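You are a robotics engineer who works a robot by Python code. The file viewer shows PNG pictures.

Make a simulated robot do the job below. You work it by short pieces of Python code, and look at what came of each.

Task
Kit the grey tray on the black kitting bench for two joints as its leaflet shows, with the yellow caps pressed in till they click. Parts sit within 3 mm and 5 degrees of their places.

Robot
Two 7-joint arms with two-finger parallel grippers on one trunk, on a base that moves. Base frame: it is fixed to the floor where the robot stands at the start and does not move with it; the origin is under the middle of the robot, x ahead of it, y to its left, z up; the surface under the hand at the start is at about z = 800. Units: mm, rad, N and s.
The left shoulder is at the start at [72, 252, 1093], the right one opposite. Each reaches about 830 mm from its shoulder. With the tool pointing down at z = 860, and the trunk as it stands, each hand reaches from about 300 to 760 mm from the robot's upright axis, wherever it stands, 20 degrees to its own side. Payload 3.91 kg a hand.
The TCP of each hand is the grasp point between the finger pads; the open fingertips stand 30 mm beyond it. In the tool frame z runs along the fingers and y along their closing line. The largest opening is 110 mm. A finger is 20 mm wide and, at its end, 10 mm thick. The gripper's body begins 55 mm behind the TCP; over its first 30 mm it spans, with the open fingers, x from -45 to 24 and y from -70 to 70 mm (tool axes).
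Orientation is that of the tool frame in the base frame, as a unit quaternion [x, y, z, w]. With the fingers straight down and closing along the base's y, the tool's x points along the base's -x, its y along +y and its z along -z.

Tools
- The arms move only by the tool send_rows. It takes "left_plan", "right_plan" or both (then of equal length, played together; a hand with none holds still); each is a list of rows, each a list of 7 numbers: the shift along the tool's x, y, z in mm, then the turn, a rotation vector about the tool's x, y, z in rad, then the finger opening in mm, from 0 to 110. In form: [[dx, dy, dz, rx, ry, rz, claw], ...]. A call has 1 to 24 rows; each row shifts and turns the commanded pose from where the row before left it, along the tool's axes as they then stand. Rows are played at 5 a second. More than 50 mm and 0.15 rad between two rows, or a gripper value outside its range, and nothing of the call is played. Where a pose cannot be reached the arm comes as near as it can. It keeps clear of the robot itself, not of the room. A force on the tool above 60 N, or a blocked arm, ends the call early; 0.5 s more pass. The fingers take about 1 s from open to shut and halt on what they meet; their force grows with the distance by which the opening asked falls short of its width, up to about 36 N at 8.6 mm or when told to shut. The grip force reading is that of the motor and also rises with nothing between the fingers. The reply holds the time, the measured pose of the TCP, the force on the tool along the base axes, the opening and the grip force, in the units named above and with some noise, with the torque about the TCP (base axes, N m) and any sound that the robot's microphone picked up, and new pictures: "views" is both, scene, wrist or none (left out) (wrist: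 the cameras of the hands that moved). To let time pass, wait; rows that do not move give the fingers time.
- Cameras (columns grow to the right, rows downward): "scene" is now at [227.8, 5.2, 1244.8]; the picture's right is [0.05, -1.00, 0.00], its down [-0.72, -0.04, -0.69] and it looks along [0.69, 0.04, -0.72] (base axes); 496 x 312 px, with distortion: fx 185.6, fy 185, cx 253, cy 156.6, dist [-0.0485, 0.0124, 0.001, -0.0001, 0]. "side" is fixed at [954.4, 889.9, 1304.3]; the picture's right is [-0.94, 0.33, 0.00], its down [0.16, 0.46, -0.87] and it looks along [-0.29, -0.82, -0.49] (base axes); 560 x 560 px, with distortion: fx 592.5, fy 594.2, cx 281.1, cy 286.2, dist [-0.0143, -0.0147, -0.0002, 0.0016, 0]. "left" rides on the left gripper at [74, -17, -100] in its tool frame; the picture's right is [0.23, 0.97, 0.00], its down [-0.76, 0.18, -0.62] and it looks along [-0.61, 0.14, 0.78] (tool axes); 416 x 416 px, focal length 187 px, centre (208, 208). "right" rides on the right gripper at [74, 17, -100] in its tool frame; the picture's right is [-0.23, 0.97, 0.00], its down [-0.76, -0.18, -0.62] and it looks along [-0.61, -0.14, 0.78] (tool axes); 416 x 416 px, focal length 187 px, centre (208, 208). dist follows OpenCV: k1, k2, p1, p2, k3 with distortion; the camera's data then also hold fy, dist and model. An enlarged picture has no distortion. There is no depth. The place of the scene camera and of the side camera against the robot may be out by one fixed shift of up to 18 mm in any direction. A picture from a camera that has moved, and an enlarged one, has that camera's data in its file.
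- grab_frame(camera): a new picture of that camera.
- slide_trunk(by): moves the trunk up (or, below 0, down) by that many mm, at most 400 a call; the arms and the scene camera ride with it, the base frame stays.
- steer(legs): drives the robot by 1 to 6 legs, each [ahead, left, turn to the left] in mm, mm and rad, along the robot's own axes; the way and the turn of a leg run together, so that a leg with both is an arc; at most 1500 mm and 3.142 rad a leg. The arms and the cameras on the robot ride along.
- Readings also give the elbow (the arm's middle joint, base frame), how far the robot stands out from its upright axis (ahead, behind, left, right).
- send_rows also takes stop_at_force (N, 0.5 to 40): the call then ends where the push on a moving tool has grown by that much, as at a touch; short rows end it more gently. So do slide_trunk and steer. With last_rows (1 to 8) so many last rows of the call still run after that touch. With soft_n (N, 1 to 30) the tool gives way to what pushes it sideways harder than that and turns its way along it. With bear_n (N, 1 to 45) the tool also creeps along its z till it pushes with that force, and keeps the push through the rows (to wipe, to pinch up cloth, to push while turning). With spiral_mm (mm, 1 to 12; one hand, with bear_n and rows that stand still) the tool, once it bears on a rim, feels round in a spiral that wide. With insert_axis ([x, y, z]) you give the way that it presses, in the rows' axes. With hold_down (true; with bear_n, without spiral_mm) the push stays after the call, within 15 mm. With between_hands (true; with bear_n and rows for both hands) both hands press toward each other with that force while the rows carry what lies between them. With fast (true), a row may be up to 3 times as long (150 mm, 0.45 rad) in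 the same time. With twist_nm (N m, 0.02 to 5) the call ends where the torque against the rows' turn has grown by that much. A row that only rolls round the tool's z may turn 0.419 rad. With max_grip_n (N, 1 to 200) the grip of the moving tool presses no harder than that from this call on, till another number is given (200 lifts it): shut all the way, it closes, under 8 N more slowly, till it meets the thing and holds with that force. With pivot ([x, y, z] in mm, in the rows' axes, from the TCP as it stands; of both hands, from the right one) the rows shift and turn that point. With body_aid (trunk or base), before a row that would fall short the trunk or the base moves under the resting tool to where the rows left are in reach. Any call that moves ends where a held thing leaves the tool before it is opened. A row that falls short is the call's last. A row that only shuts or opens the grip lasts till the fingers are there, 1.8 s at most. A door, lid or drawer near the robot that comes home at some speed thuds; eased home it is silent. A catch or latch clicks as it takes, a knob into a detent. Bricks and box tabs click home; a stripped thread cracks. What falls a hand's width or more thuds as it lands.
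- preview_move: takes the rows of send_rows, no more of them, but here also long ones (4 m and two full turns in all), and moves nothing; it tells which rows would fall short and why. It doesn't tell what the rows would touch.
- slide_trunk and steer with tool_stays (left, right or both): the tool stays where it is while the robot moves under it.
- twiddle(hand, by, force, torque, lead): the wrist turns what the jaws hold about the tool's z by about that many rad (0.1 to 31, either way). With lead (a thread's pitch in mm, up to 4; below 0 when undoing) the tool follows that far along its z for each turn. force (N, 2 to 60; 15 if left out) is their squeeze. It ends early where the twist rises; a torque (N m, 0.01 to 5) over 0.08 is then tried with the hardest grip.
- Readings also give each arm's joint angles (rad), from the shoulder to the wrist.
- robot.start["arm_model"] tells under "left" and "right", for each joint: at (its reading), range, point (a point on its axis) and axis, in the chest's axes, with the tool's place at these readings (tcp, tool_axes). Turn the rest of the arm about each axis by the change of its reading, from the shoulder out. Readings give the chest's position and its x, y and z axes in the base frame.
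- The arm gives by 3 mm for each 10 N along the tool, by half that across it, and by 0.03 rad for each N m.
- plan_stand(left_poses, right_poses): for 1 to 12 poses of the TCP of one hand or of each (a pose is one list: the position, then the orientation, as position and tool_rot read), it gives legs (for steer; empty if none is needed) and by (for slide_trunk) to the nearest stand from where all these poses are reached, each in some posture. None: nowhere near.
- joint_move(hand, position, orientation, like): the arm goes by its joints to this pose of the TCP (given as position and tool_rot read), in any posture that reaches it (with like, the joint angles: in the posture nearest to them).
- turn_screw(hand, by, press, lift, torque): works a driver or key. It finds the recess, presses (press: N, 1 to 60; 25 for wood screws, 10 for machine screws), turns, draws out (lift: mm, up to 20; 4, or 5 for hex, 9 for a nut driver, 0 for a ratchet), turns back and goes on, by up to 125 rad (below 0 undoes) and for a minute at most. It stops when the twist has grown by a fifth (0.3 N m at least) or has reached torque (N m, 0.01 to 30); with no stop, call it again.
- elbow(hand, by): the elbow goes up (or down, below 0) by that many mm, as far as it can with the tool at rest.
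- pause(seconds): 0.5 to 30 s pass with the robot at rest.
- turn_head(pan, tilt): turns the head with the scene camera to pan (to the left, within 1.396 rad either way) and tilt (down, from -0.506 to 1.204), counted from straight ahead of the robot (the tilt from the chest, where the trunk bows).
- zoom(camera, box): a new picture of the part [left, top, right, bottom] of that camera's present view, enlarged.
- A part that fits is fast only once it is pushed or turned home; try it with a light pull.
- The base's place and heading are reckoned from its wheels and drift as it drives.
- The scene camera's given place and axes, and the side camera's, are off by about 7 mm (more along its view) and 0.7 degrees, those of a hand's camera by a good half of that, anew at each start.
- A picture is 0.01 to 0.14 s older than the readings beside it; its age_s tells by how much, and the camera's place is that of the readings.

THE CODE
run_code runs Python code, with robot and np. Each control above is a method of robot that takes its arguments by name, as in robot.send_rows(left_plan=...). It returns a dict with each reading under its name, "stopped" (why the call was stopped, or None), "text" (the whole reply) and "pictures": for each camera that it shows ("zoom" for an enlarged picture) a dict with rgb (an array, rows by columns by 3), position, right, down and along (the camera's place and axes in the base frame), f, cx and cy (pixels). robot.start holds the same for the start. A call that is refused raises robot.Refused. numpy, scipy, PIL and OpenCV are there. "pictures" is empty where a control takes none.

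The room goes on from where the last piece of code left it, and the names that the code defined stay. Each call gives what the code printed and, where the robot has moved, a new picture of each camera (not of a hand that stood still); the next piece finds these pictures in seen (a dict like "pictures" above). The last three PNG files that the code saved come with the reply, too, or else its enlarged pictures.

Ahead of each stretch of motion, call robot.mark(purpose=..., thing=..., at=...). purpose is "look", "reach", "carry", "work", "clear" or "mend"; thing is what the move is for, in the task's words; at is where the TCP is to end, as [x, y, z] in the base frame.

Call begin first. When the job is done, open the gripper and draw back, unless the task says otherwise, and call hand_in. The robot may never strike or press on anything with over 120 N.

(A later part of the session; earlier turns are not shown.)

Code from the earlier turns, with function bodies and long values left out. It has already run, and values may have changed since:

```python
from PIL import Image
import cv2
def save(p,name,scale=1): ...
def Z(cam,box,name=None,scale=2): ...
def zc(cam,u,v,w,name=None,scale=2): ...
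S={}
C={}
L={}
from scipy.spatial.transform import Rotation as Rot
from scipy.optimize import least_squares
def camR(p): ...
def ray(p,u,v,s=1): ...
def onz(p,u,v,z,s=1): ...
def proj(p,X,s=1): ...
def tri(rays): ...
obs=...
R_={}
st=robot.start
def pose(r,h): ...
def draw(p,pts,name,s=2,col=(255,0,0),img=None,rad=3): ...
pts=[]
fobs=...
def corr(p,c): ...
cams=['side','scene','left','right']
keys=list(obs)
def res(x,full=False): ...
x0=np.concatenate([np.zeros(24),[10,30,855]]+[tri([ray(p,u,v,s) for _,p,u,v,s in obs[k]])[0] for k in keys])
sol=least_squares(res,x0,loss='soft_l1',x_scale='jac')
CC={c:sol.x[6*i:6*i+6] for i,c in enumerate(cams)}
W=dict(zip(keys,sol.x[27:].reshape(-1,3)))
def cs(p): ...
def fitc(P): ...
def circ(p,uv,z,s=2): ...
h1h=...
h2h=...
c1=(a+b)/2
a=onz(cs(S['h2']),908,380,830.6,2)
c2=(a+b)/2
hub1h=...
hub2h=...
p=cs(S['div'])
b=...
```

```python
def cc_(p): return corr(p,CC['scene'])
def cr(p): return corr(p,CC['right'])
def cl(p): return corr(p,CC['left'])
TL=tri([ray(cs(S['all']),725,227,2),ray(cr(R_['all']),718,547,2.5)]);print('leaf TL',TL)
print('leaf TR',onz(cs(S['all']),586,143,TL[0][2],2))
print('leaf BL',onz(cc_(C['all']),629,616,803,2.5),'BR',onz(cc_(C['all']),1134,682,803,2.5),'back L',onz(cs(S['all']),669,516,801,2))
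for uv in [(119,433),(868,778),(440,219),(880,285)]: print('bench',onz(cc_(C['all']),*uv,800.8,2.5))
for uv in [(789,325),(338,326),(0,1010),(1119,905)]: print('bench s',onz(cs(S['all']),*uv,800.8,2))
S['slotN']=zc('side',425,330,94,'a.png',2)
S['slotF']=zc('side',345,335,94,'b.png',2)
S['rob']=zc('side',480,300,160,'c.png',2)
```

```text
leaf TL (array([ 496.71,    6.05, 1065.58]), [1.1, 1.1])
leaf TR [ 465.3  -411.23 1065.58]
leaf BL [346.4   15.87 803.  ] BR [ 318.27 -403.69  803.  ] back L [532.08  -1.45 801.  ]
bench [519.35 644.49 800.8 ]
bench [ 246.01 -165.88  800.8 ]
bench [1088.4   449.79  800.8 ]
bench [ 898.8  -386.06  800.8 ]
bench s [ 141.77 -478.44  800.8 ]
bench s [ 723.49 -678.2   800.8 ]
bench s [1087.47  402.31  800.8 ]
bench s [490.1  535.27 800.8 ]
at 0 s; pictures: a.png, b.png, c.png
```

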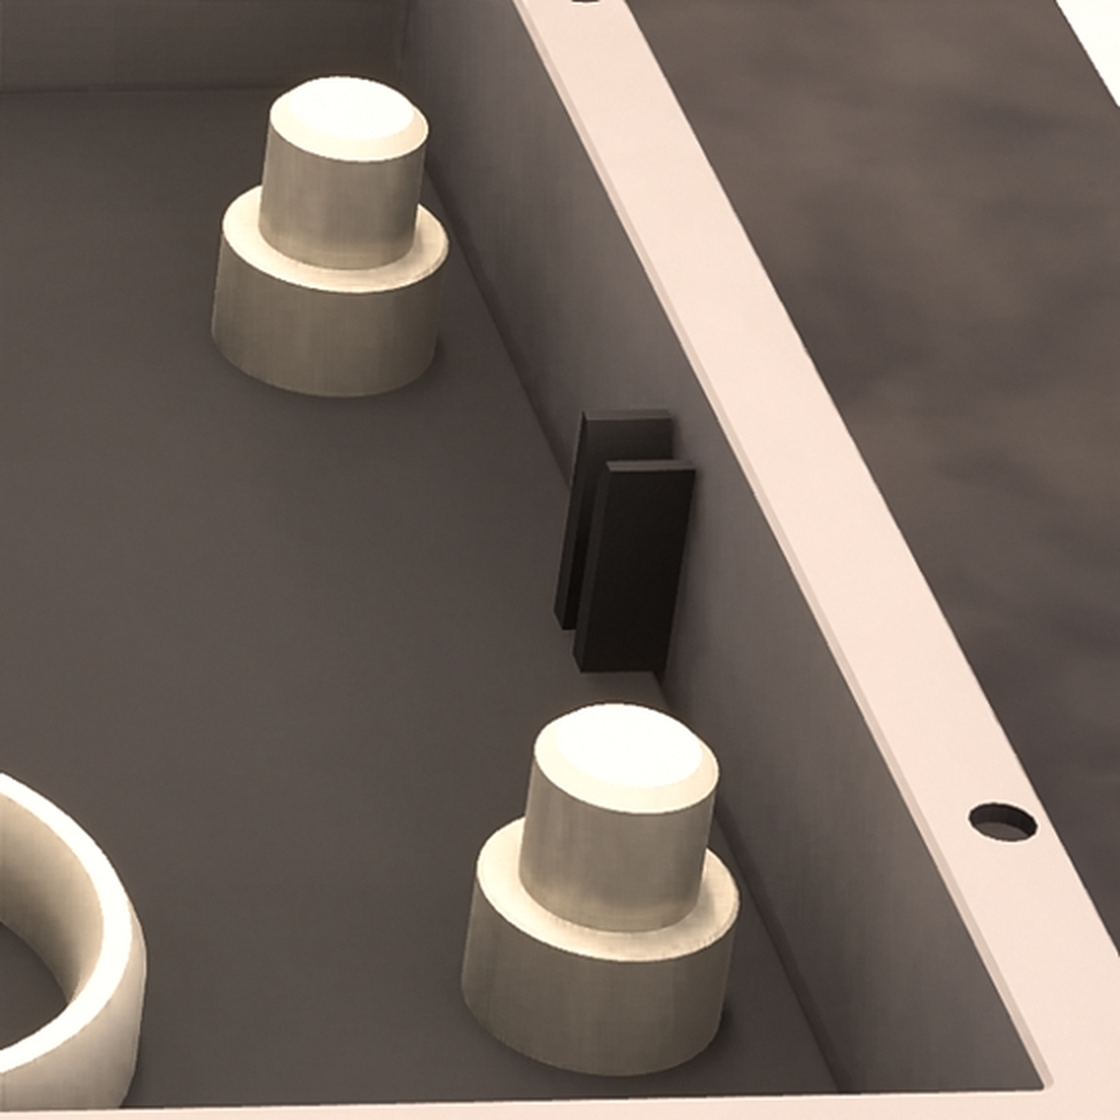

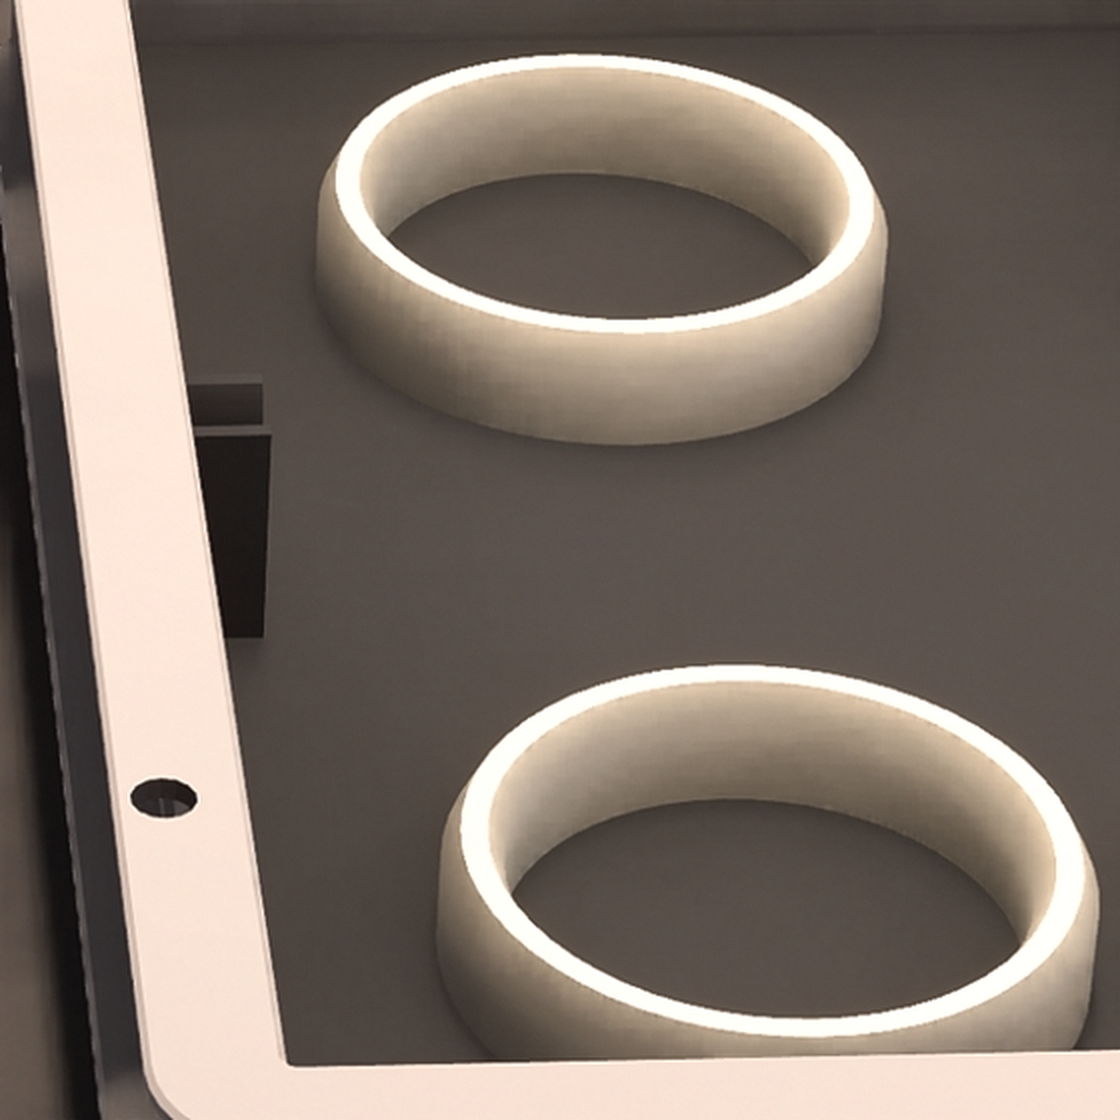

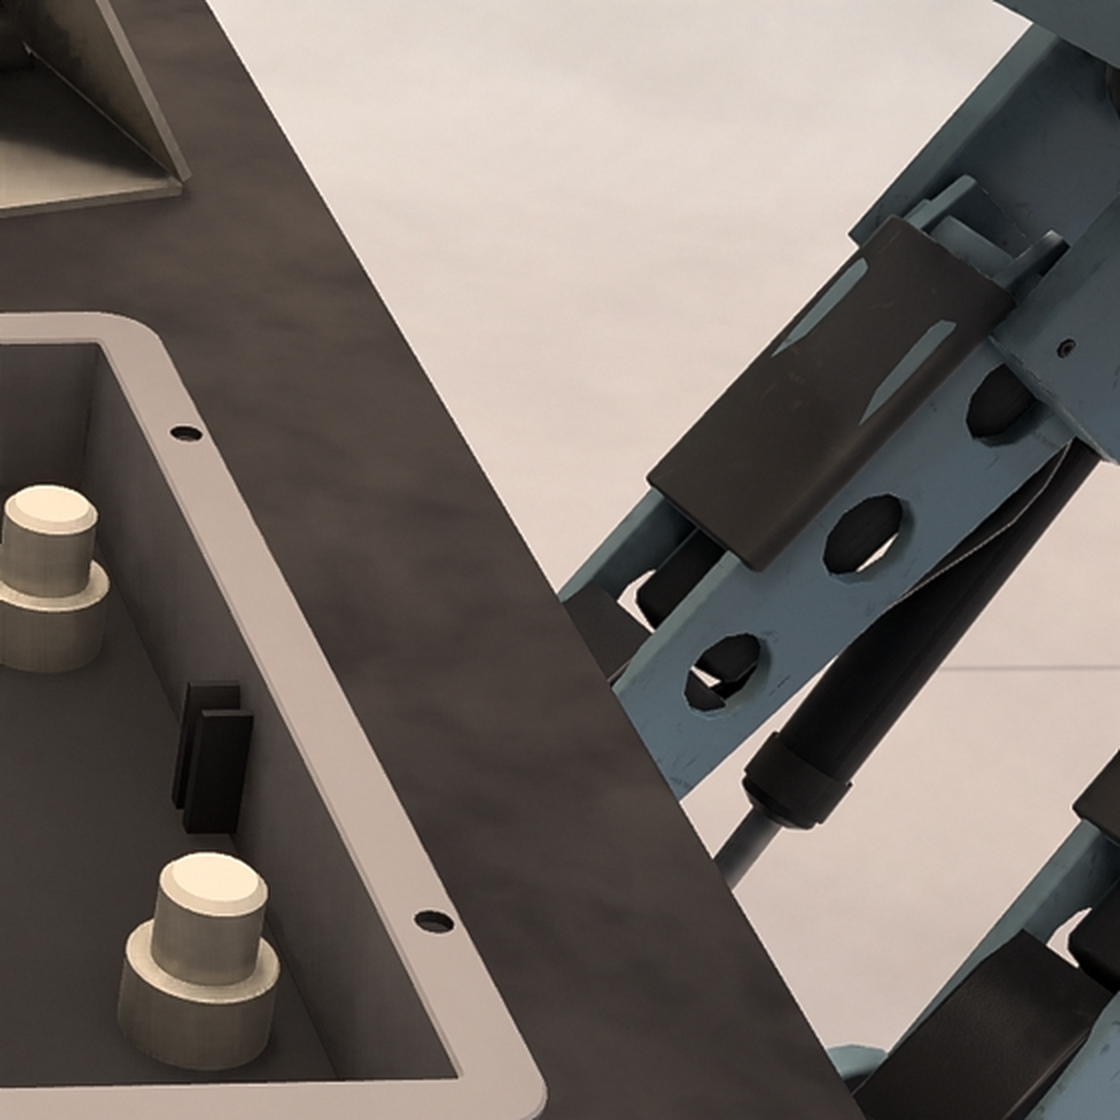

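```python
from scipy.ndimage import map_coordinates,gaussian_filter
TC=np.mean([W[k] for k in ['hFL','hFR','hNL','hNR']],0);d=(W['hFL']-W['hFR']+W['hNL']-W['hNR']);TA=np.arctan2(d[1],d[0])-np.pi/2
eA=np.array([np.cos(TA),np.sin(TA),0]);eB=np.array([-np.sin(TA),np.cos(TA),0]);TC[2]=0
def t2w(a,b,z): return TC+a*eA+b*eB+np.array([0,0,z])
def w2t(X): X=np.array(X);return np.array([(X-TC)@eA,(X-TC)@eB,X[2]])
print(TC,np.degrees(TA))
for k in ['hFL','hNR','cFL','cFR','cNL','cNR','pegL','pegR']:print(k,w2t(W[k]))
def edgefit(p,c,z,r,tol=1.5,sign=0,ang=(0,360),ch=None,n=120,it=2,fixr=False):
    im=np.asarray(p['rgb'],float); g=im.mean(2) if ch is None else im@np.array(ch,float); g=gaussian_filter(g,0.6)
    c=np.array(c[:2],float)
    for _ in range(it):
        th=np.radians(np.concatenate([np.linspace(a0,a1,n,endpoint=False) for a0,a1 in (ang if isinstance(ang,list) else [ang])]));rs=np.linspace(r-tol,r+tol,61);P=[]
        for t in th:
            X=np.c_[c[0]+rs*np.cos(t),c[1]+rs*np.sin(t),np.full(len(rs),z)];uv=proj(p,X)-0.5
            if uv.min()<1 or uv[:,0].max()>g.shape[1]-2 or uv[:,1].max()>g.shape[0]-2: continue
            v=np.gradient(map_coordinates(g,[uv[:,1],uv[:,0]],order=3,prefilter=False));v=np.abs(v) if sign==0 else v*sign
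            i=np.argmax(v)
            if 0<i<60:P.append(X[i])
        P=np.array(P)
        s=least_squares(lambda x:np.linalg.norm(P[:,:2]-x[:2],axis=1)-(r if fixr else x[2]),[*c,r],loss='cauchy',f_scale=0.2);c=s.x[:2];r=s.x[2]
    return c,round(float(r),2),round(float(np.median(np.abs(s.fun))),2),len(P)
def cpts(c,z,r,n=90): t=np.linspace(0,2*np.pi,n,endpoint=False);return np.c_[c[0]+r*np.cos(t),c[1]+r*np.sin(t),np.full(n,z)]
for z in (830,832,834):
    o=[]
    for nm,p,uv,s in [('L side',cs(S['slotF']),[(460,830),(740,664),(1084,870),(820,1037)],2),('L left',cl(L['tray']),[(578,718),(660,650),(746,725),(665,799)],2.5),('L scene',cc_(C['tray']),[(449,262),(580,176),(648,215),(520,300)],2.5),('R side',cs(S['slotF']),[(335,180),(580,54),(873,208),(630,333)],2),('R scene',cc_(C['tray']),[(767,355),(890,264),(970,315),(840,402)],2.5)]:
        c,r,_=circ(p,uv,z,s);f=edgefit(p,c,z,r,1.2,-1);print(z,nm,w2t([*f[0],z]),f[1:])
```

```text
[598.82 280.8    0.  ] -17.525938338876177
hFL [ 94.59  90.4  858.44]
hNR [-94.52 -90.38 858.42]
cFL [ 85.53 134.57 858.25]
cFR [  85.2  -134.46  858.33]
cNL [-85.9  134.44 858.31]
cNR [ -85.34 -134.49  858.28]
pegL [-60.95  68.2  852.53]
pegR [-60.81 -69.17 853.17]
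830 L side [ 24.43  62.11 830.  ] (34.14, 0.04, 119)
830 L left [ 28.96  69.98 830.  ] (34.92, 0.09, 116)
830 L scene [ 29.56  74.1  830.  ] (34.53, 0.16, 113)
830 R side [ 24.33 -77.19 830.  ] (34.17, 0.04, 119)
830 R scene [ 29.69 -64.99 830.  ] (34.38, 0.12, 116)
832 L side [ 24.98  64.8  832.  ] (33.99, 0.04, 119)
832 L left [ 27.85  69.62 832.  ] (34.74, 0.09, 116)
832 L scene [ 28.03  71.88 832.  ] (34.36, 0.16, 113)
832 R side [ 24.88 -73.91 832.  ] (34.03, 0.04, 119)
832 R scene [ 28.16 -66.52 832.  ] (34.21, 0.11, 116)
834 L side [ 25.53  67.49 834.  ] (33.85, 0.04, 119)
834 L left [ 26.73  69.26 834.  ] (34.55, 0.09, 116)
834 L scene [ 26.51  69.66 834.  ] (34.19, 0.16, 113)
834 R side [ 25.44 -70.62 834.  ] (33.88, 0.04, 119)
834 R scene [ 26.64 -68.04 834.  ] (34.04, 0.11, 116)
at 0 s; pictures: none, as the robot has not moved
```

```python
def rz(p,c,uv,r0,z0,s=2):
    f=lambda x:[np.linalg.norm(onz(p,u,v,x[1],s)[:2]-np.array(c[:2]))-x[0] for u,v in uv]
    so=least_squares(f,[r0,z0]);return so.x,np.abs(so.fun).max().round(2)
def sil(p,c,u,v,s=2):
    o,d=ray(p,u,v,s);d2=d[:2]/np.linalg.norm(d[:2]);q=np.array(c[:2])-o[:2];return round(float(abs(q[0]*d2[1]-q[1]*d2[0])),2)
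def zat(p,c,r,u,v,near=True,s=2):
    o,d=ray(p,u,v,s);q=o[:2]-np.array(c[:2]);a=d[:2]@d[:2];b=2*q@d[:2];cc=q@q-r*r;D=np.sqrt(b*b-4*a*cc);t=(-b-D)/2/a if near else (-b+D)/2/a;return round(float(o[2]+t*d[2]),2)
p=cs(S['slotF']);cR=edgefit(p,t2w(25.8,-68.9,0),835,33.8,1,-1)[0];print(w2t([*cR,0]))
print('ring inner',edgefit(p,cR,835,30.7,1,1),'outer',sil(p,cR,317,230),sil(p,cR,886,260),'floor',zat(p,cR,36,630,444),zat(p,cR,30.7,590,173,False))
p=cs(S['h1']);c=[821.7,202.4]
print('housing top outer',edgefit(p,c,833.8,45,1,-1,(200,320)),'inner top',rz(p,c,[(257,470),(889,420),(600,273),(540,626)],38,833))
print('cbore step',rz(p,c,[(276,510),(876,470),(600,328)],36.5,828),rz(p,c,[(268,490),(600,319),(884,455)],38,828),'bottom inner',zat(p,c,36.7,625,497,False),'band',sil(p,c,214,670),sil(p,c,958,640),'bot',zat(p,c,46,550,886))
p=cs(S['hub1']);c=[844.33,417.38]
print('hub flange',sil(p,c,145,520),sil(p,c,968,490),'body',sil(p,c,270,755),sil(p,c,871,705),'bot',zat(p,c,28.3,555,932),'fl bot',zat(p,c,37.8,545,817),'bore',sil(p,c,360,505),sil(p,c,757,480),'green z',zat(p,c,19.2,560,340,False),zat(p,c,19.2,550,640))
p=cs(S['cap1']);c=W['cap1']
print('cap disc',sil(p,c,290,535),sil(p,c,828,575),'knob',sil(p,c,440,480),sil(p,c,690,480),'disc top',zat(p,c,24,580,756),zat(p,c,24,450,357,False),'disc bot',zat(p,c,24,580,774),'knob base',zat(p,c,11,570,637))
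p=cs(S['b1']);c=W['b1'];print('bearing',sil(p,c,345,580),sil(p,c,772,500),'bore',sil(p,c,458,545),sil(p,c,658,510),'bot',zat(p,c,21,530,756))
p=cs(S['slotN']);c=t2w(-60.9,68.8,0);print('peg',sil(p,c,528,810),sil(p,c,712,830),'base',sil(p,c,468,930),sil(p,c,733,960),'sh z',zat(p,c,14,620,961),'floor',zat(p,c,14,610,1075),'chamf',zat(p,c,9.5,630,813),'top r',sil(p,c,553,740),sil(p,c,703,750))
# slot
for p,bot,tops in [(cs(S['slotN']),(581,672),[(610,471),(607,461),(585,419),(582,411),(695,469),(668,410)]),(cs(S['slotF']),(263,637),[(271,434),(269,425),(263,383),(261,374)])]:
    b=onz(p,*bot,817,2);o,d=ray(p,*tops[0],2);t=np.dot(b[:2]-o[:2],d[:2])/np.dot(d[:2],d[:2]);zt=(o+t*d)[2];print(w2t(b),zt)
    for uv in tops:print('  ',w2t(onz(p,*uv,zt,2)))
p=cs(S['slotN'])
for uv in [(573,653),(563,629),(555,611),(655,671)]:print(w2t(onz(p,*uv,817,2)))
C['slotF']=zc('scene',186,140,82,'a.png',2.5)
L['slotF']=zc('left',151,182,69,'b.png',2.5)
# rectified leaflet
pf=zc('scene',437,241,82)
src=np.float32([[345,232],[1016,309],[855,622],[218,545]])/2.5-0.5;dst=np.float32([[0,0],[269,0],[269,171],[0,171]])*4+60
Image.fromarray(cv2.warpPerspective(np.ascontiguousarray(pf['rgb']).astype(np.uint8),cv2.getPerspectiveTransform(src,dst),(1200,810),flags=cv2.INTER_CUBIC)).save('c.png')
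```

```text
[ 25.71 -68.97   0.  ]
ring inner (array([602.58, 207.3 ]), 30.69, 0.03, 120) outer 35.79 35.73 floor 820.33 818.97
housing top outer (array([821.64, 202.37]), 44.74, 0.03, 113) inner top (array([ 38.01, 833.6 ]), np.float64(0.42))
cbore step (array([ 36.07, 826.78]), np.float64(0.15)) (array([ 37.24, 827.37]), np.float64(0.15)) bottom inner 800.81 band 45.09 45.23 bot 802.1
hub flange 37.79 37.93 body 28.35 28.37 bot 800.79 fl bot 825.35 bore 18.22 18.4 green z 828.15 827.91
cap disc 23.85 24.11 knob 10.81 11.19 disc top 809.81 809.75 disc bot 807.57 knob base 810.19
bearing 20.86 21.09 bore 9.68 9.92 bot 801.49
peg 9.46 10.0 base 13.99 14.35 sh z 835.34 floor 820.0 chamf 851.6 top r 7.9 7.76
[-76.92   1.97 817.  ] 845.4691354529264
   [-76.87   1.95 845.47]
   [-77.05  -0.2  845.47]
   [-76.74  -9.36 845.47]
   [-76.82 -11.12 845.47]
   [-86.93   1.85 845.47]
   [-87.09 -11.01 845.47]
[ 74.64   1.94 817.  ] 845.6135201282129
   [ 74.65   1.94 845.61]
   [ 74.7    0.02 845.61]
   [ 74.58  -9.01 845.61]
   [ 74.64 -10.98 845.61]
[-76.95  -2.02 817.  ]
[-77.01  -7.1  817.  ]
[-76.99 -10.95 817.  ]
[-85.79   2.05 817.  ]
at 0 s; pictures: a.png, b.png, c.png
```

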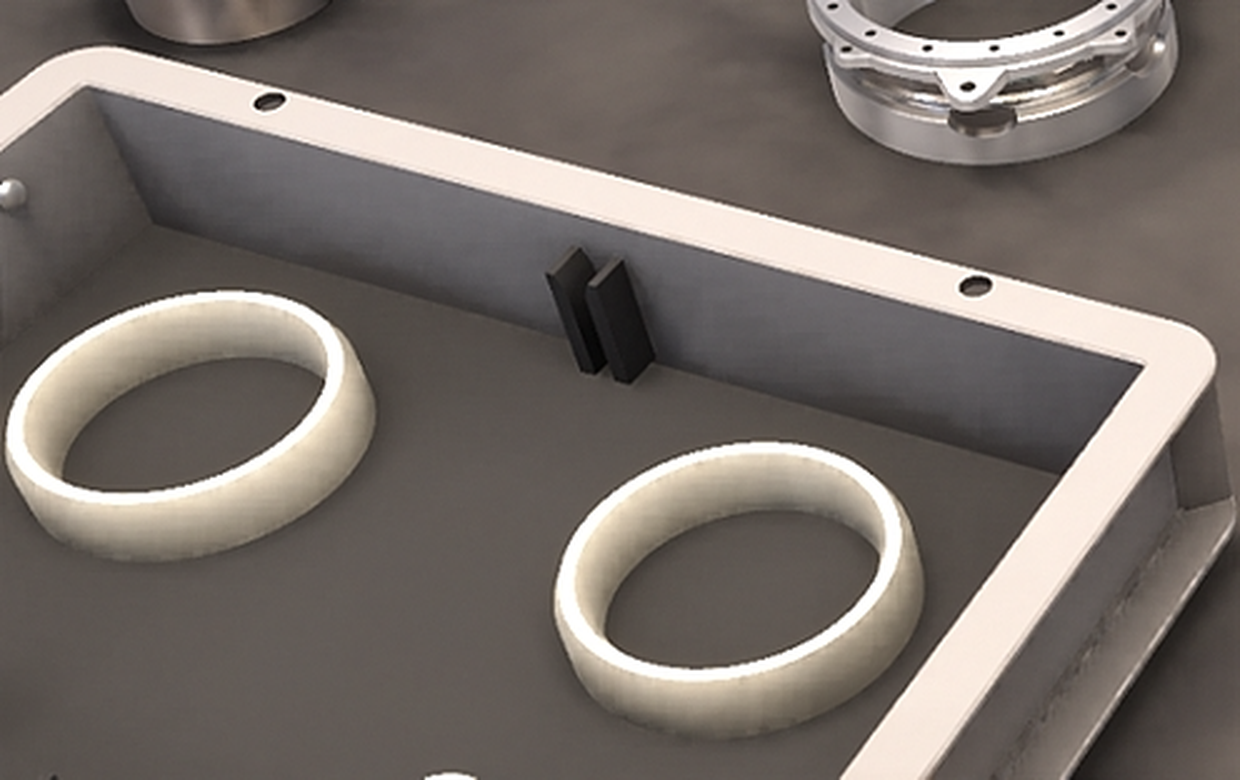

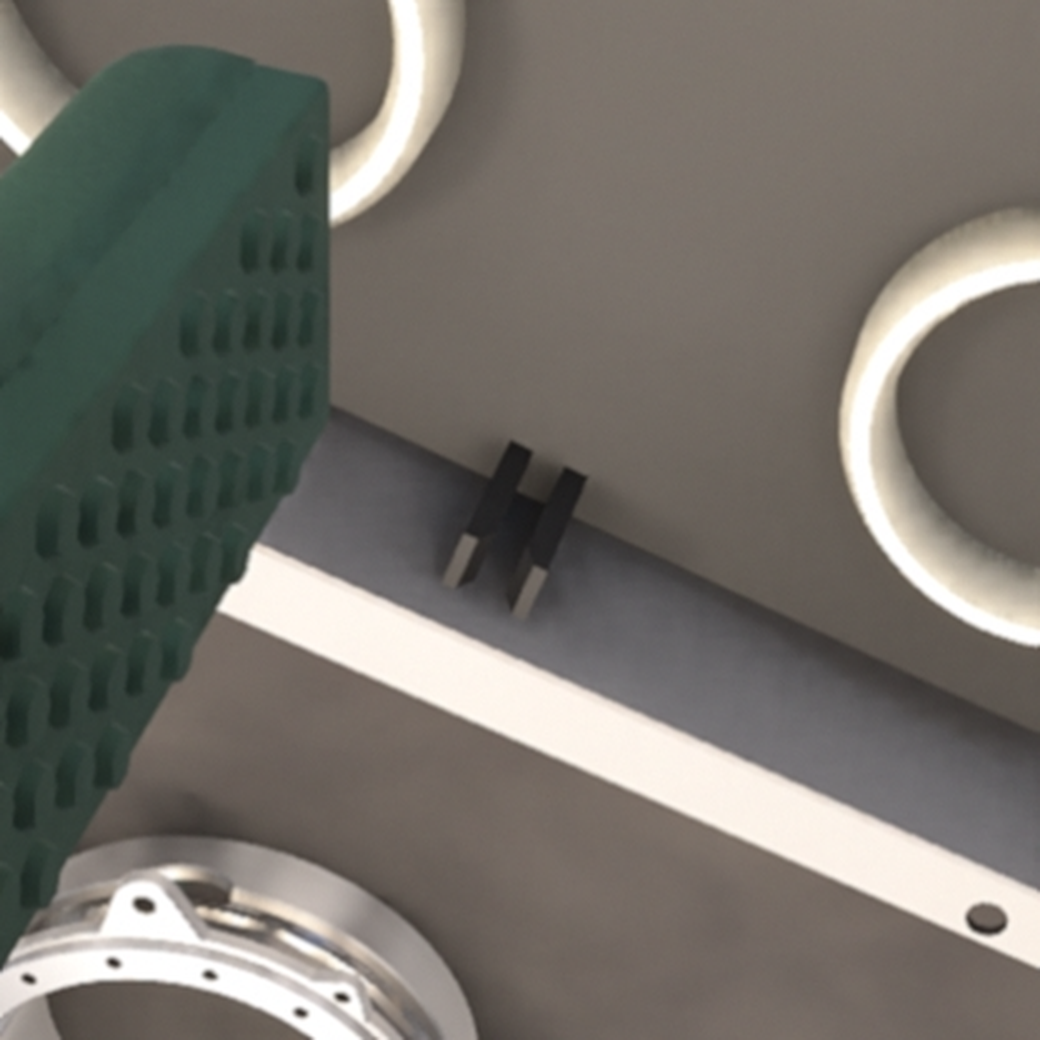

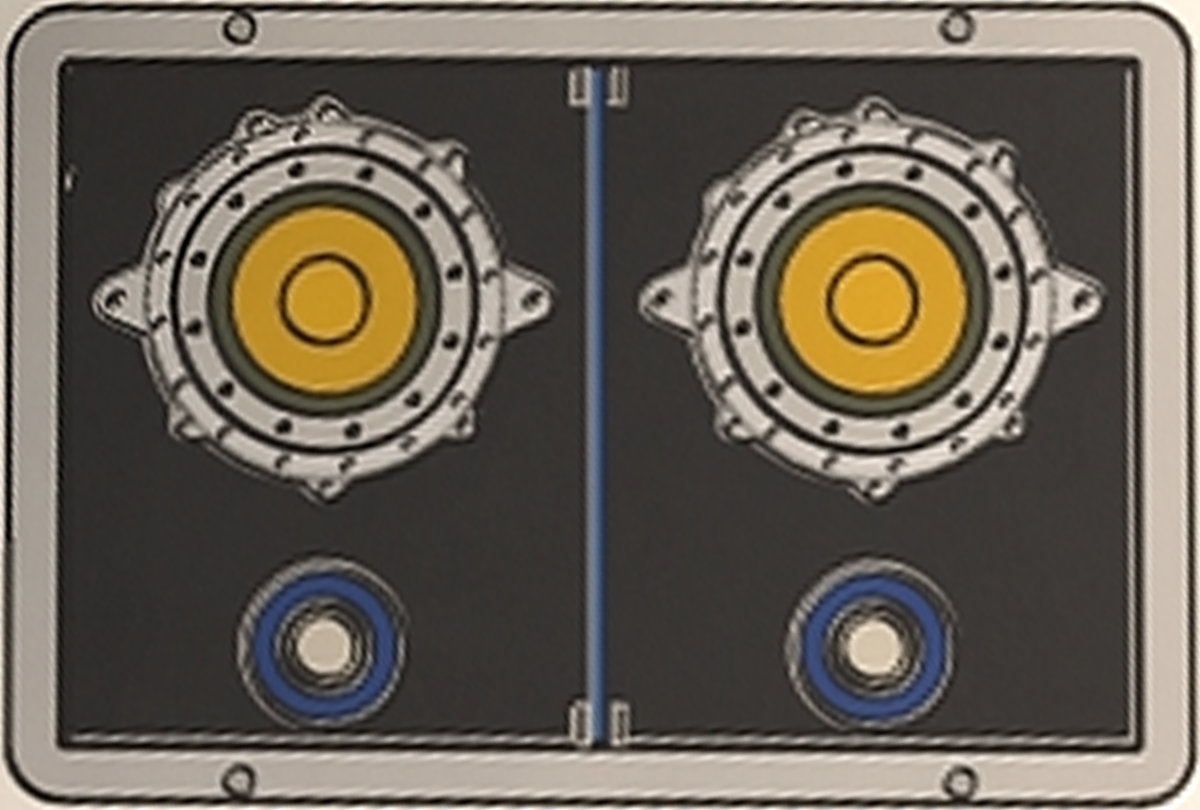

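```python
R0=np.diag([-1.,1,-1])
def Ry(psi): return Rot.from_euler('z',psi,degrees=True).as_matrix()@R0
def PQ(X,psi): return [float(v) for v in X]+[float(v) for v in Rot.from_matrix(Ry(psi)).as_quat()]
ringL=t2w(25.8,68.8,0);ringR=t2w(25.8,-68.9,0);pegL=t2w(-60.9,68.7,0);pegR=t2w(-60.9,-68.9,0)
zz=lambda X,z:np.array([X[0],X[1],z],float)
Rp=[PQ((836.4,-88.7,845),-34),PQ(zz(ringR,865),-128.5),PQ((734,47,850),-40),PQ((494,70,842),-60),PQ((899,13,833),-50),PQ(zz(pegR,868),-17.5),PQ(zz(TC,865),-17.5)]
Lp=[PQ((821.6,202.4,845),-14),PQ(zz(ringL,865),51.5),PQ((844,417,850),-20),PQ((721,491,842),-20),PQ((963,314,833),-20),PQ(zz(pegL,868),-17.5)]
Dp=[PQ((614,-289,852),-108.5)]
for nm,kw in [('div',dict(right_poses=Dp)),('all',dict(left_poses=Lp,right_poses=Rp)),('all+div',dict(left_poses=Lp,right_poses=Rp+Dp)),('left only',dict(left_poses=Lp+Rp[:6])),('left only+div',dict(left_poses=Lp+Rp[:6],right_poses=Dp+Rp[6:]))]:
    try:
        r=robot.plan_stand(**kw);print(nm,r['text'])
    except Exception as e:print(nm,e)
def row(P,Rm,P2,R2,claw): return [float(v) for v in Rm.T@(np.array(P2)-P)]+[float(v) for v in Rot.from_matrix(Rm.T@R2).as_rotvec()]+[float(claw)]
P,Rm=pose(st,'right')
r=robot.preview_move(right_plan=[row(P,Rm,(614,-289,1130),Ry(-108.5),40),row(np.array((614,-289,1130)),Ry(-108.5),(614,-289,852),Ry(-108.5),40)]);print(r)
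print('foot',onz(cc_(C['all']),412,620,0,2.5))
zc('scene',150,225,140,'a.png',2);
```

```text
div legs: [[75.0, 0.0, 0.0]]
by: 0.0
all legs: None
by: None
all+div legs: None
by: None
left only legs: None
by: None
left only+div legs: None
by: None
{'stopped': None, 'text': 'every row is in reach', 'every row is in reach': '', 'pictures': {}}
foot [537.   582.22   0.  ]
at 0 s; pictures: scene, side, a.png
```

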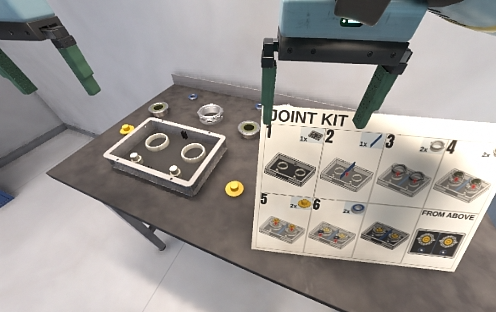

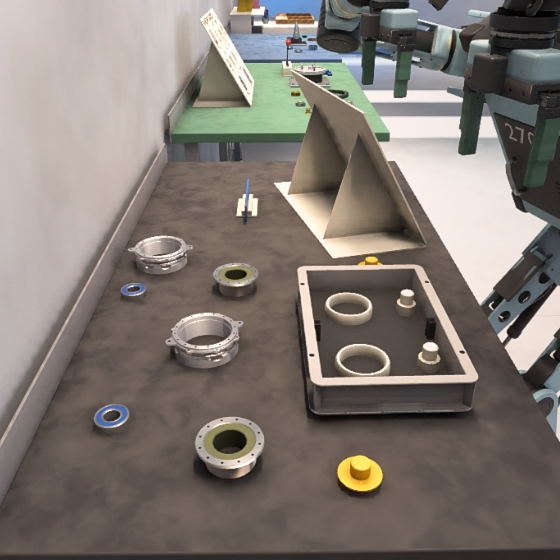

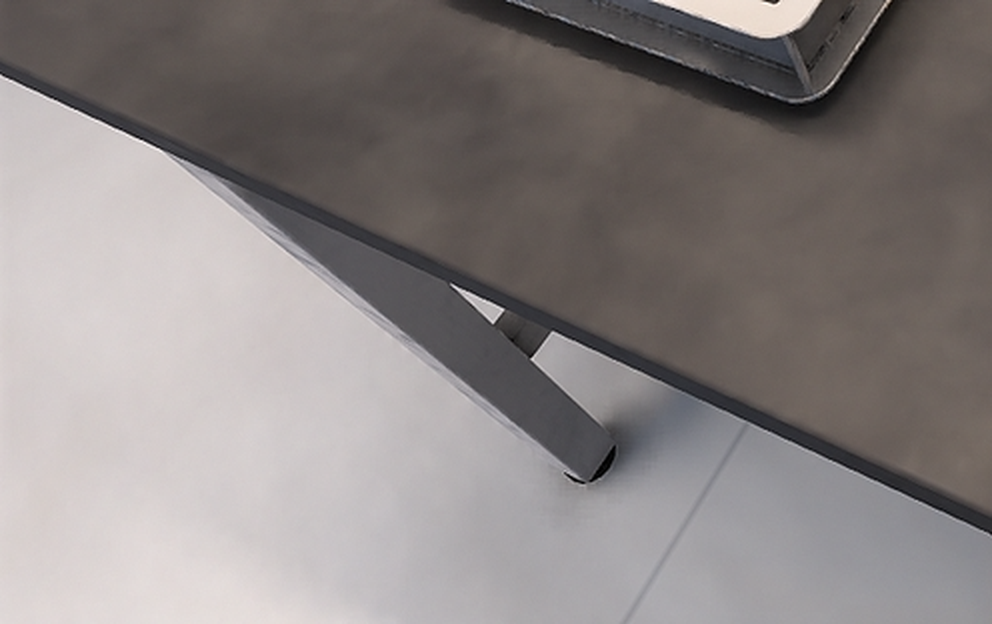

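```python
for nm,kw in [('L all',dict(left_poses=Lp)),('R all',dict(right_poses=Rp)),('L on R parts',dict(left_poses=Rp[:6])),('L h2',dict(left_poses=Rp[:2])),('L b2',dict(left_poses=Rp[4:6])),('L b1',dict(left_poses=Lp[4:6])),('L nob',dict(left_poses=Lp[:4]+Rp[:4])),('R h2',dict(right_poses=Rp[:2])),('R div',dict(right_poses=Dp+Rp[6:])),('L div',dict(left_poses=Dp+Rp[6:])),('R divplace',dict(right_poses=Rp[6:]))]:
    try:
        r=robot.plan_stand(**kw);print(nm,r['text'].replace('\n',' '))
    except Exception as e:print(nm,e)
AM=st['arm_model']
def fk(h,q):
    m=AM[h];Rm=np.eye(3);t=np.zeros(3);pts=[];ax=[]
    for i in range(7):
        a=np.array(m['axis'][i]);a/=np.linalg.norm(a);p=np.array(m['point'][i]);pts.append(Rm@p+t);ax.append(Rm@a)
        Ri=Rot.from_rotvec(a*(q[i]-m['at'][i])).as_matrix();t=Rm@(p-Ri@p)+t;Rm=Rm@Ri
    return Rm@np.array(m['tcp'])+t,Rm@np.array(m['tool_axes']).T,np.array(pts),np.array(ax)
def chest(r): return np.array(r['chest position'],float),np.array(r['chest axes'],float).T
cp,cR_=chest(st)
for h in('left','right'):
    P,Rm,pts,ax=fk(h,st[h+'_joint angles']);print(cp+cR_@P,cR_@Rm,cp+pts@cR_.T,np.linalg.norm(pts[3]-pts[1]),np.linalg.norm(pts[5]-pts[3]))
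```

```text
L all legs: [[225.0, 75.0, 0.0], [0.0, 0.0, -1.047]] by: 100.0
R all legs: [[225.0, 75.0, 0.0], [0.0, 0.0, 0.524]] by: 100.0
L on R parts legs: [[75.0, -75.0, 0.0], [0.0, 0.0, -1.571]] by: 0.0
L h2 legs: [[150.0, -75.0, 0.0], [0.0, 0.0, -0.524]] by: -100.0
L b2 legs: [[150.0, -75.0, 0.0], [0.0, 0.0, -1.047]] by: 100.0
L b1 legs: [[225.0, 75.0, 0.0], [0.0, 0.0, -1.047]] by: 100.0
L nob legs: [[300.0, 75.0, 0.0], [0.0, 0.0, -0.262]] by: 100.0
R h2 legs: [[225.0, 150.0, 0.0], [0.0, 0.0, 0.262]] by: 0.0
R div legs: [[225.0, 150.0, 0.0]] by: 0.0
L div legs: [[225.0, -75.0, 0.0], [0.0, 0.0, -0.262]] by: 0.0
R divplace legs: [[225.0, 150.0, 0.0]] by: 0.0
[ 498.07  352.99 1108.6 ] [[-1. -0.  0.]
 [-0.  1. -0.]
 [-0. -0. -1.]] [[  71.67  181.7  1092.72]
 [  71.67  251.7  1092.72]
 [ 110.26  329.02 1142.66]
 [ 226.06  494.78 1262.15]
 [ 321.87  464.68 1284.11]
 [ 497.91  353.05 1298.62]
 [ 497.93  353.03 1243.63]] 334.108141758563 308.735890352471
[ 427.64  -62.18 1112.09] [[-1.  0.  0.]
 [ 0.  1. -0.]
 [-0. -0. -1.]] [[  71.67 -182.3  1092.72]
 [  71.67 -252.3  1092.72]
 [ 164.56 -284.84 1109.79]
 [ 387.56 -335.02 1163.63]
 [ 419.87 -250.96 1213.15]
 [ 427.67  -62.07 1302.11]
 [ 427.63  -62.03 1247.12]] 334.14984729283117 308.6819081313978
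at 0 s; pictures: scene, side
```

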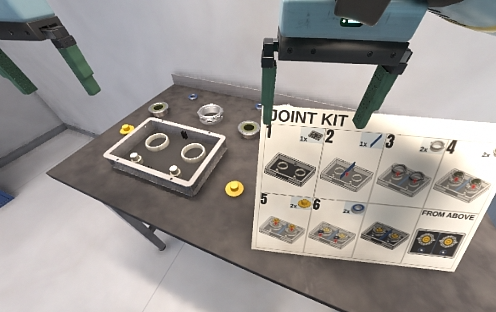

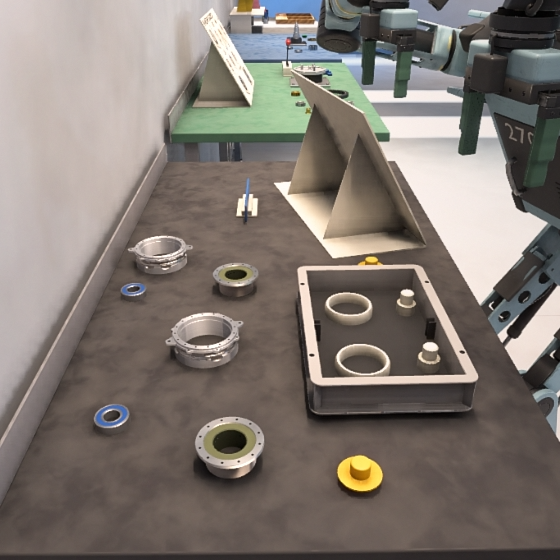

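```python
def ony(p,u,v,y,s=2):
    o,d=ray(p,u,v,s);return o+d*(y-o[1])/d[1]
p=cs(S['rob'])
for w in(40,50,60,70):print(w,ony(p,650,480,-w),ony(p,752,570,w),ony(p,893,215,-w),ony(p,1010,300,w))
S['rob2']=zc('side',460,190,200,'a.png',2)
p=cs(S['rob2']);im=None
for x,col in[(0,(255,0,0)),(100,(0,255,0)),(200,(0,0,255))]:
    im=draw(p,[(x,0,z) for z in range(500,1200,50)],None,2,col,im)
draw(p,[(x,0,800) for x in range(-100,300,10)],'a.png',2,(255,255,0),im,2);
```

```text
40 [117.45 -40.   636.3 ] [143.99  40.   653.03] [ 42.9  -40.   719.04] [ 69.42  40.   732.03]
50 [108.48 -50.   629.22] [153.48  50.   660.58] [ 33.14 -50.   712.85] [ 79.79  50.   738.65]
60 [ 99.52 -60.   622.14] [162.97  60.   668.13] [ 23.38 -60.   706.66] [ 90.16  60.   745.27]
70 [ 90.56 -70.   615.06] [172.47  70.   675.68] [ 13.61 -70.   700.47] [100.53  70.   751.89]
at 0 s; pictures: a.png
```

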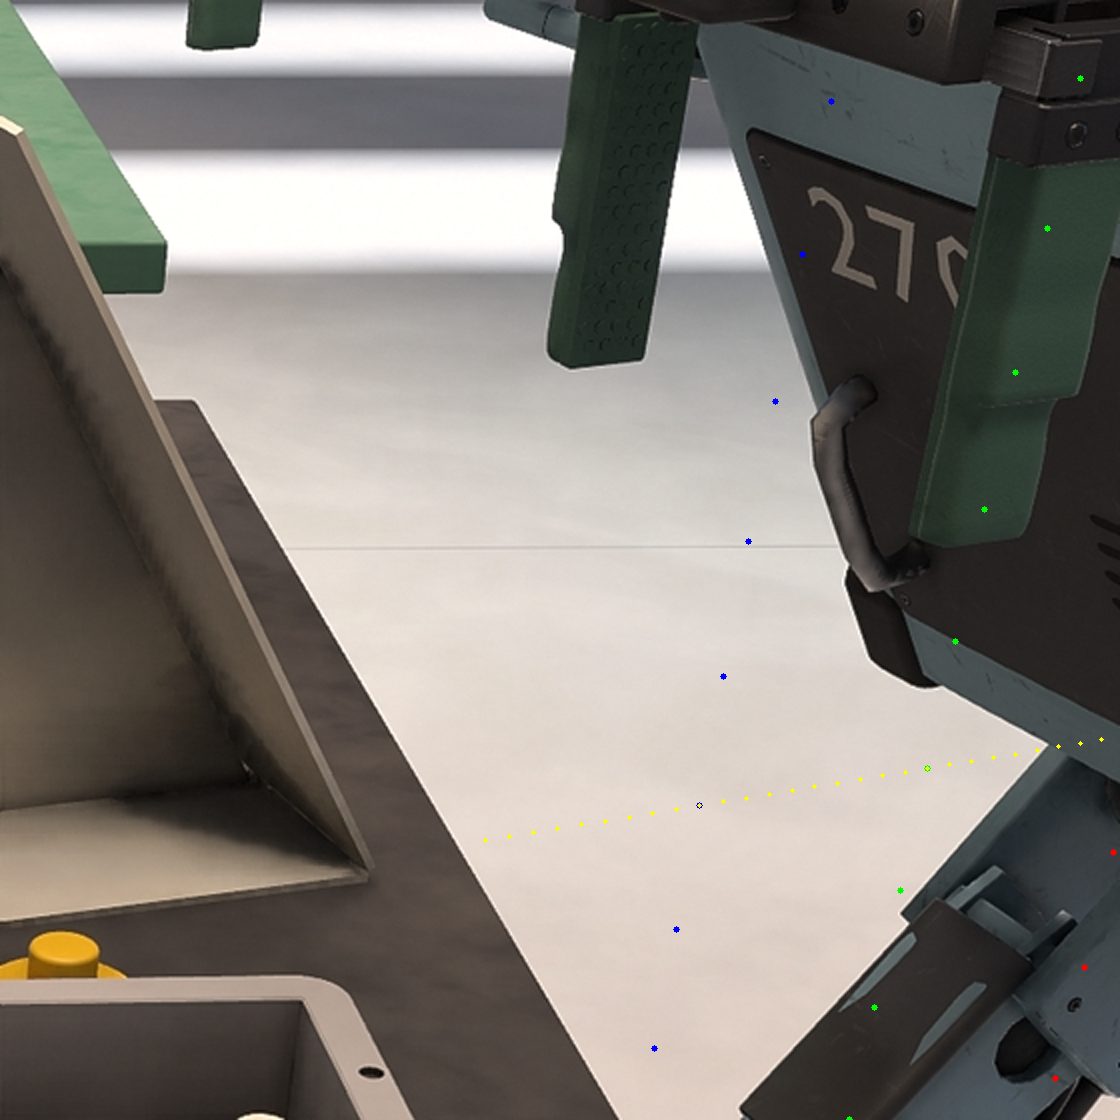

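```python
for uv in [(172,322),(270,351),(165,311),(275,338)]:
    X=onz(cc_(C['all']),*uv,0,2.5);print('wall',X,X[0]*.948-X[1]*.319)
robot.mark(purpose='reach',thing='blue divider',at=[614,-289,852])
r=robot.slide_trunk(by=100);print(r['text']);last=r
S['rob3']=zc('side',460,260,200)
p=cs(S['rob3']);im=None
for x,col in[(0,(255,0,0)),(100,(0,255,0)),(200,(0,0,255))]:
    im=draw(p,[(x,0,z) for z in range(500,1200,50)],None,2,col,im)
draw(p,[(x,0,800) for x in range(-100,300,10)],'a.png',2,(255,255,0),im,2);
```

```text
wall [1669.11 2105.95    0.  ] 910.5210016743474
wall [1510.05 1563.09    0.  ] 932.8967670918482
wall [1743.43 2196.99    0.  ] 951.9351182409221
wall [1591.   1591.76    0.  ] 1000.4953759069942
t: 1.8
left_position: [498.4, 353.7, 1207.8]
left_tool_rot: [0.0, 1.0, -0.001, -0.001]
left_contact_force: [0.6, 0.3, -0.2]
left_wrist_torque: [0.0, 0.01, 0.02]
left_grip_width: 110.1
left_grasp_force: 0.1
left_joint angles: [-0.267, 2.396, 0.684, 1.518, 2.225, -1.513, 0.445]
left_elbow: [212.3, 462.2, 1394.9]
right_position: [428.9, -60.2, 1209.4]
right_tool_rot: [0.001, 1.0, 0.0, 0.0]
right_contact_force: [-0.1, -0.7, -0.3]
right_wrist_torque: [0.04, 0.01, 0.01]
right_grip_width: 109.9
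right_grasp_force: 0.1
right_joint angles: [2.079, 0.319, -1.161, 1.672, -1.346, 2.007, -1.705]
right_elbow: [360.6, -330.2, 1264.6]
trunk travel left (down, up): [-457.0, 57.0]
robot x, y, heading: [2.3, 1.0, -0.002]
stands out: [549.0, 280.0, 544.0, 401.0]
chest position: [25.9, 0.2, 1206.3]
chest axes: [[0.9419, -0.0001, -0.336], [0.0, 1.0, -0.0001], [0.336, 0.0001, 0.9419]]
head pan, tilt: [0.052, 0.81]
at 2 s; pictures: scene, right, left, side, a.png
```

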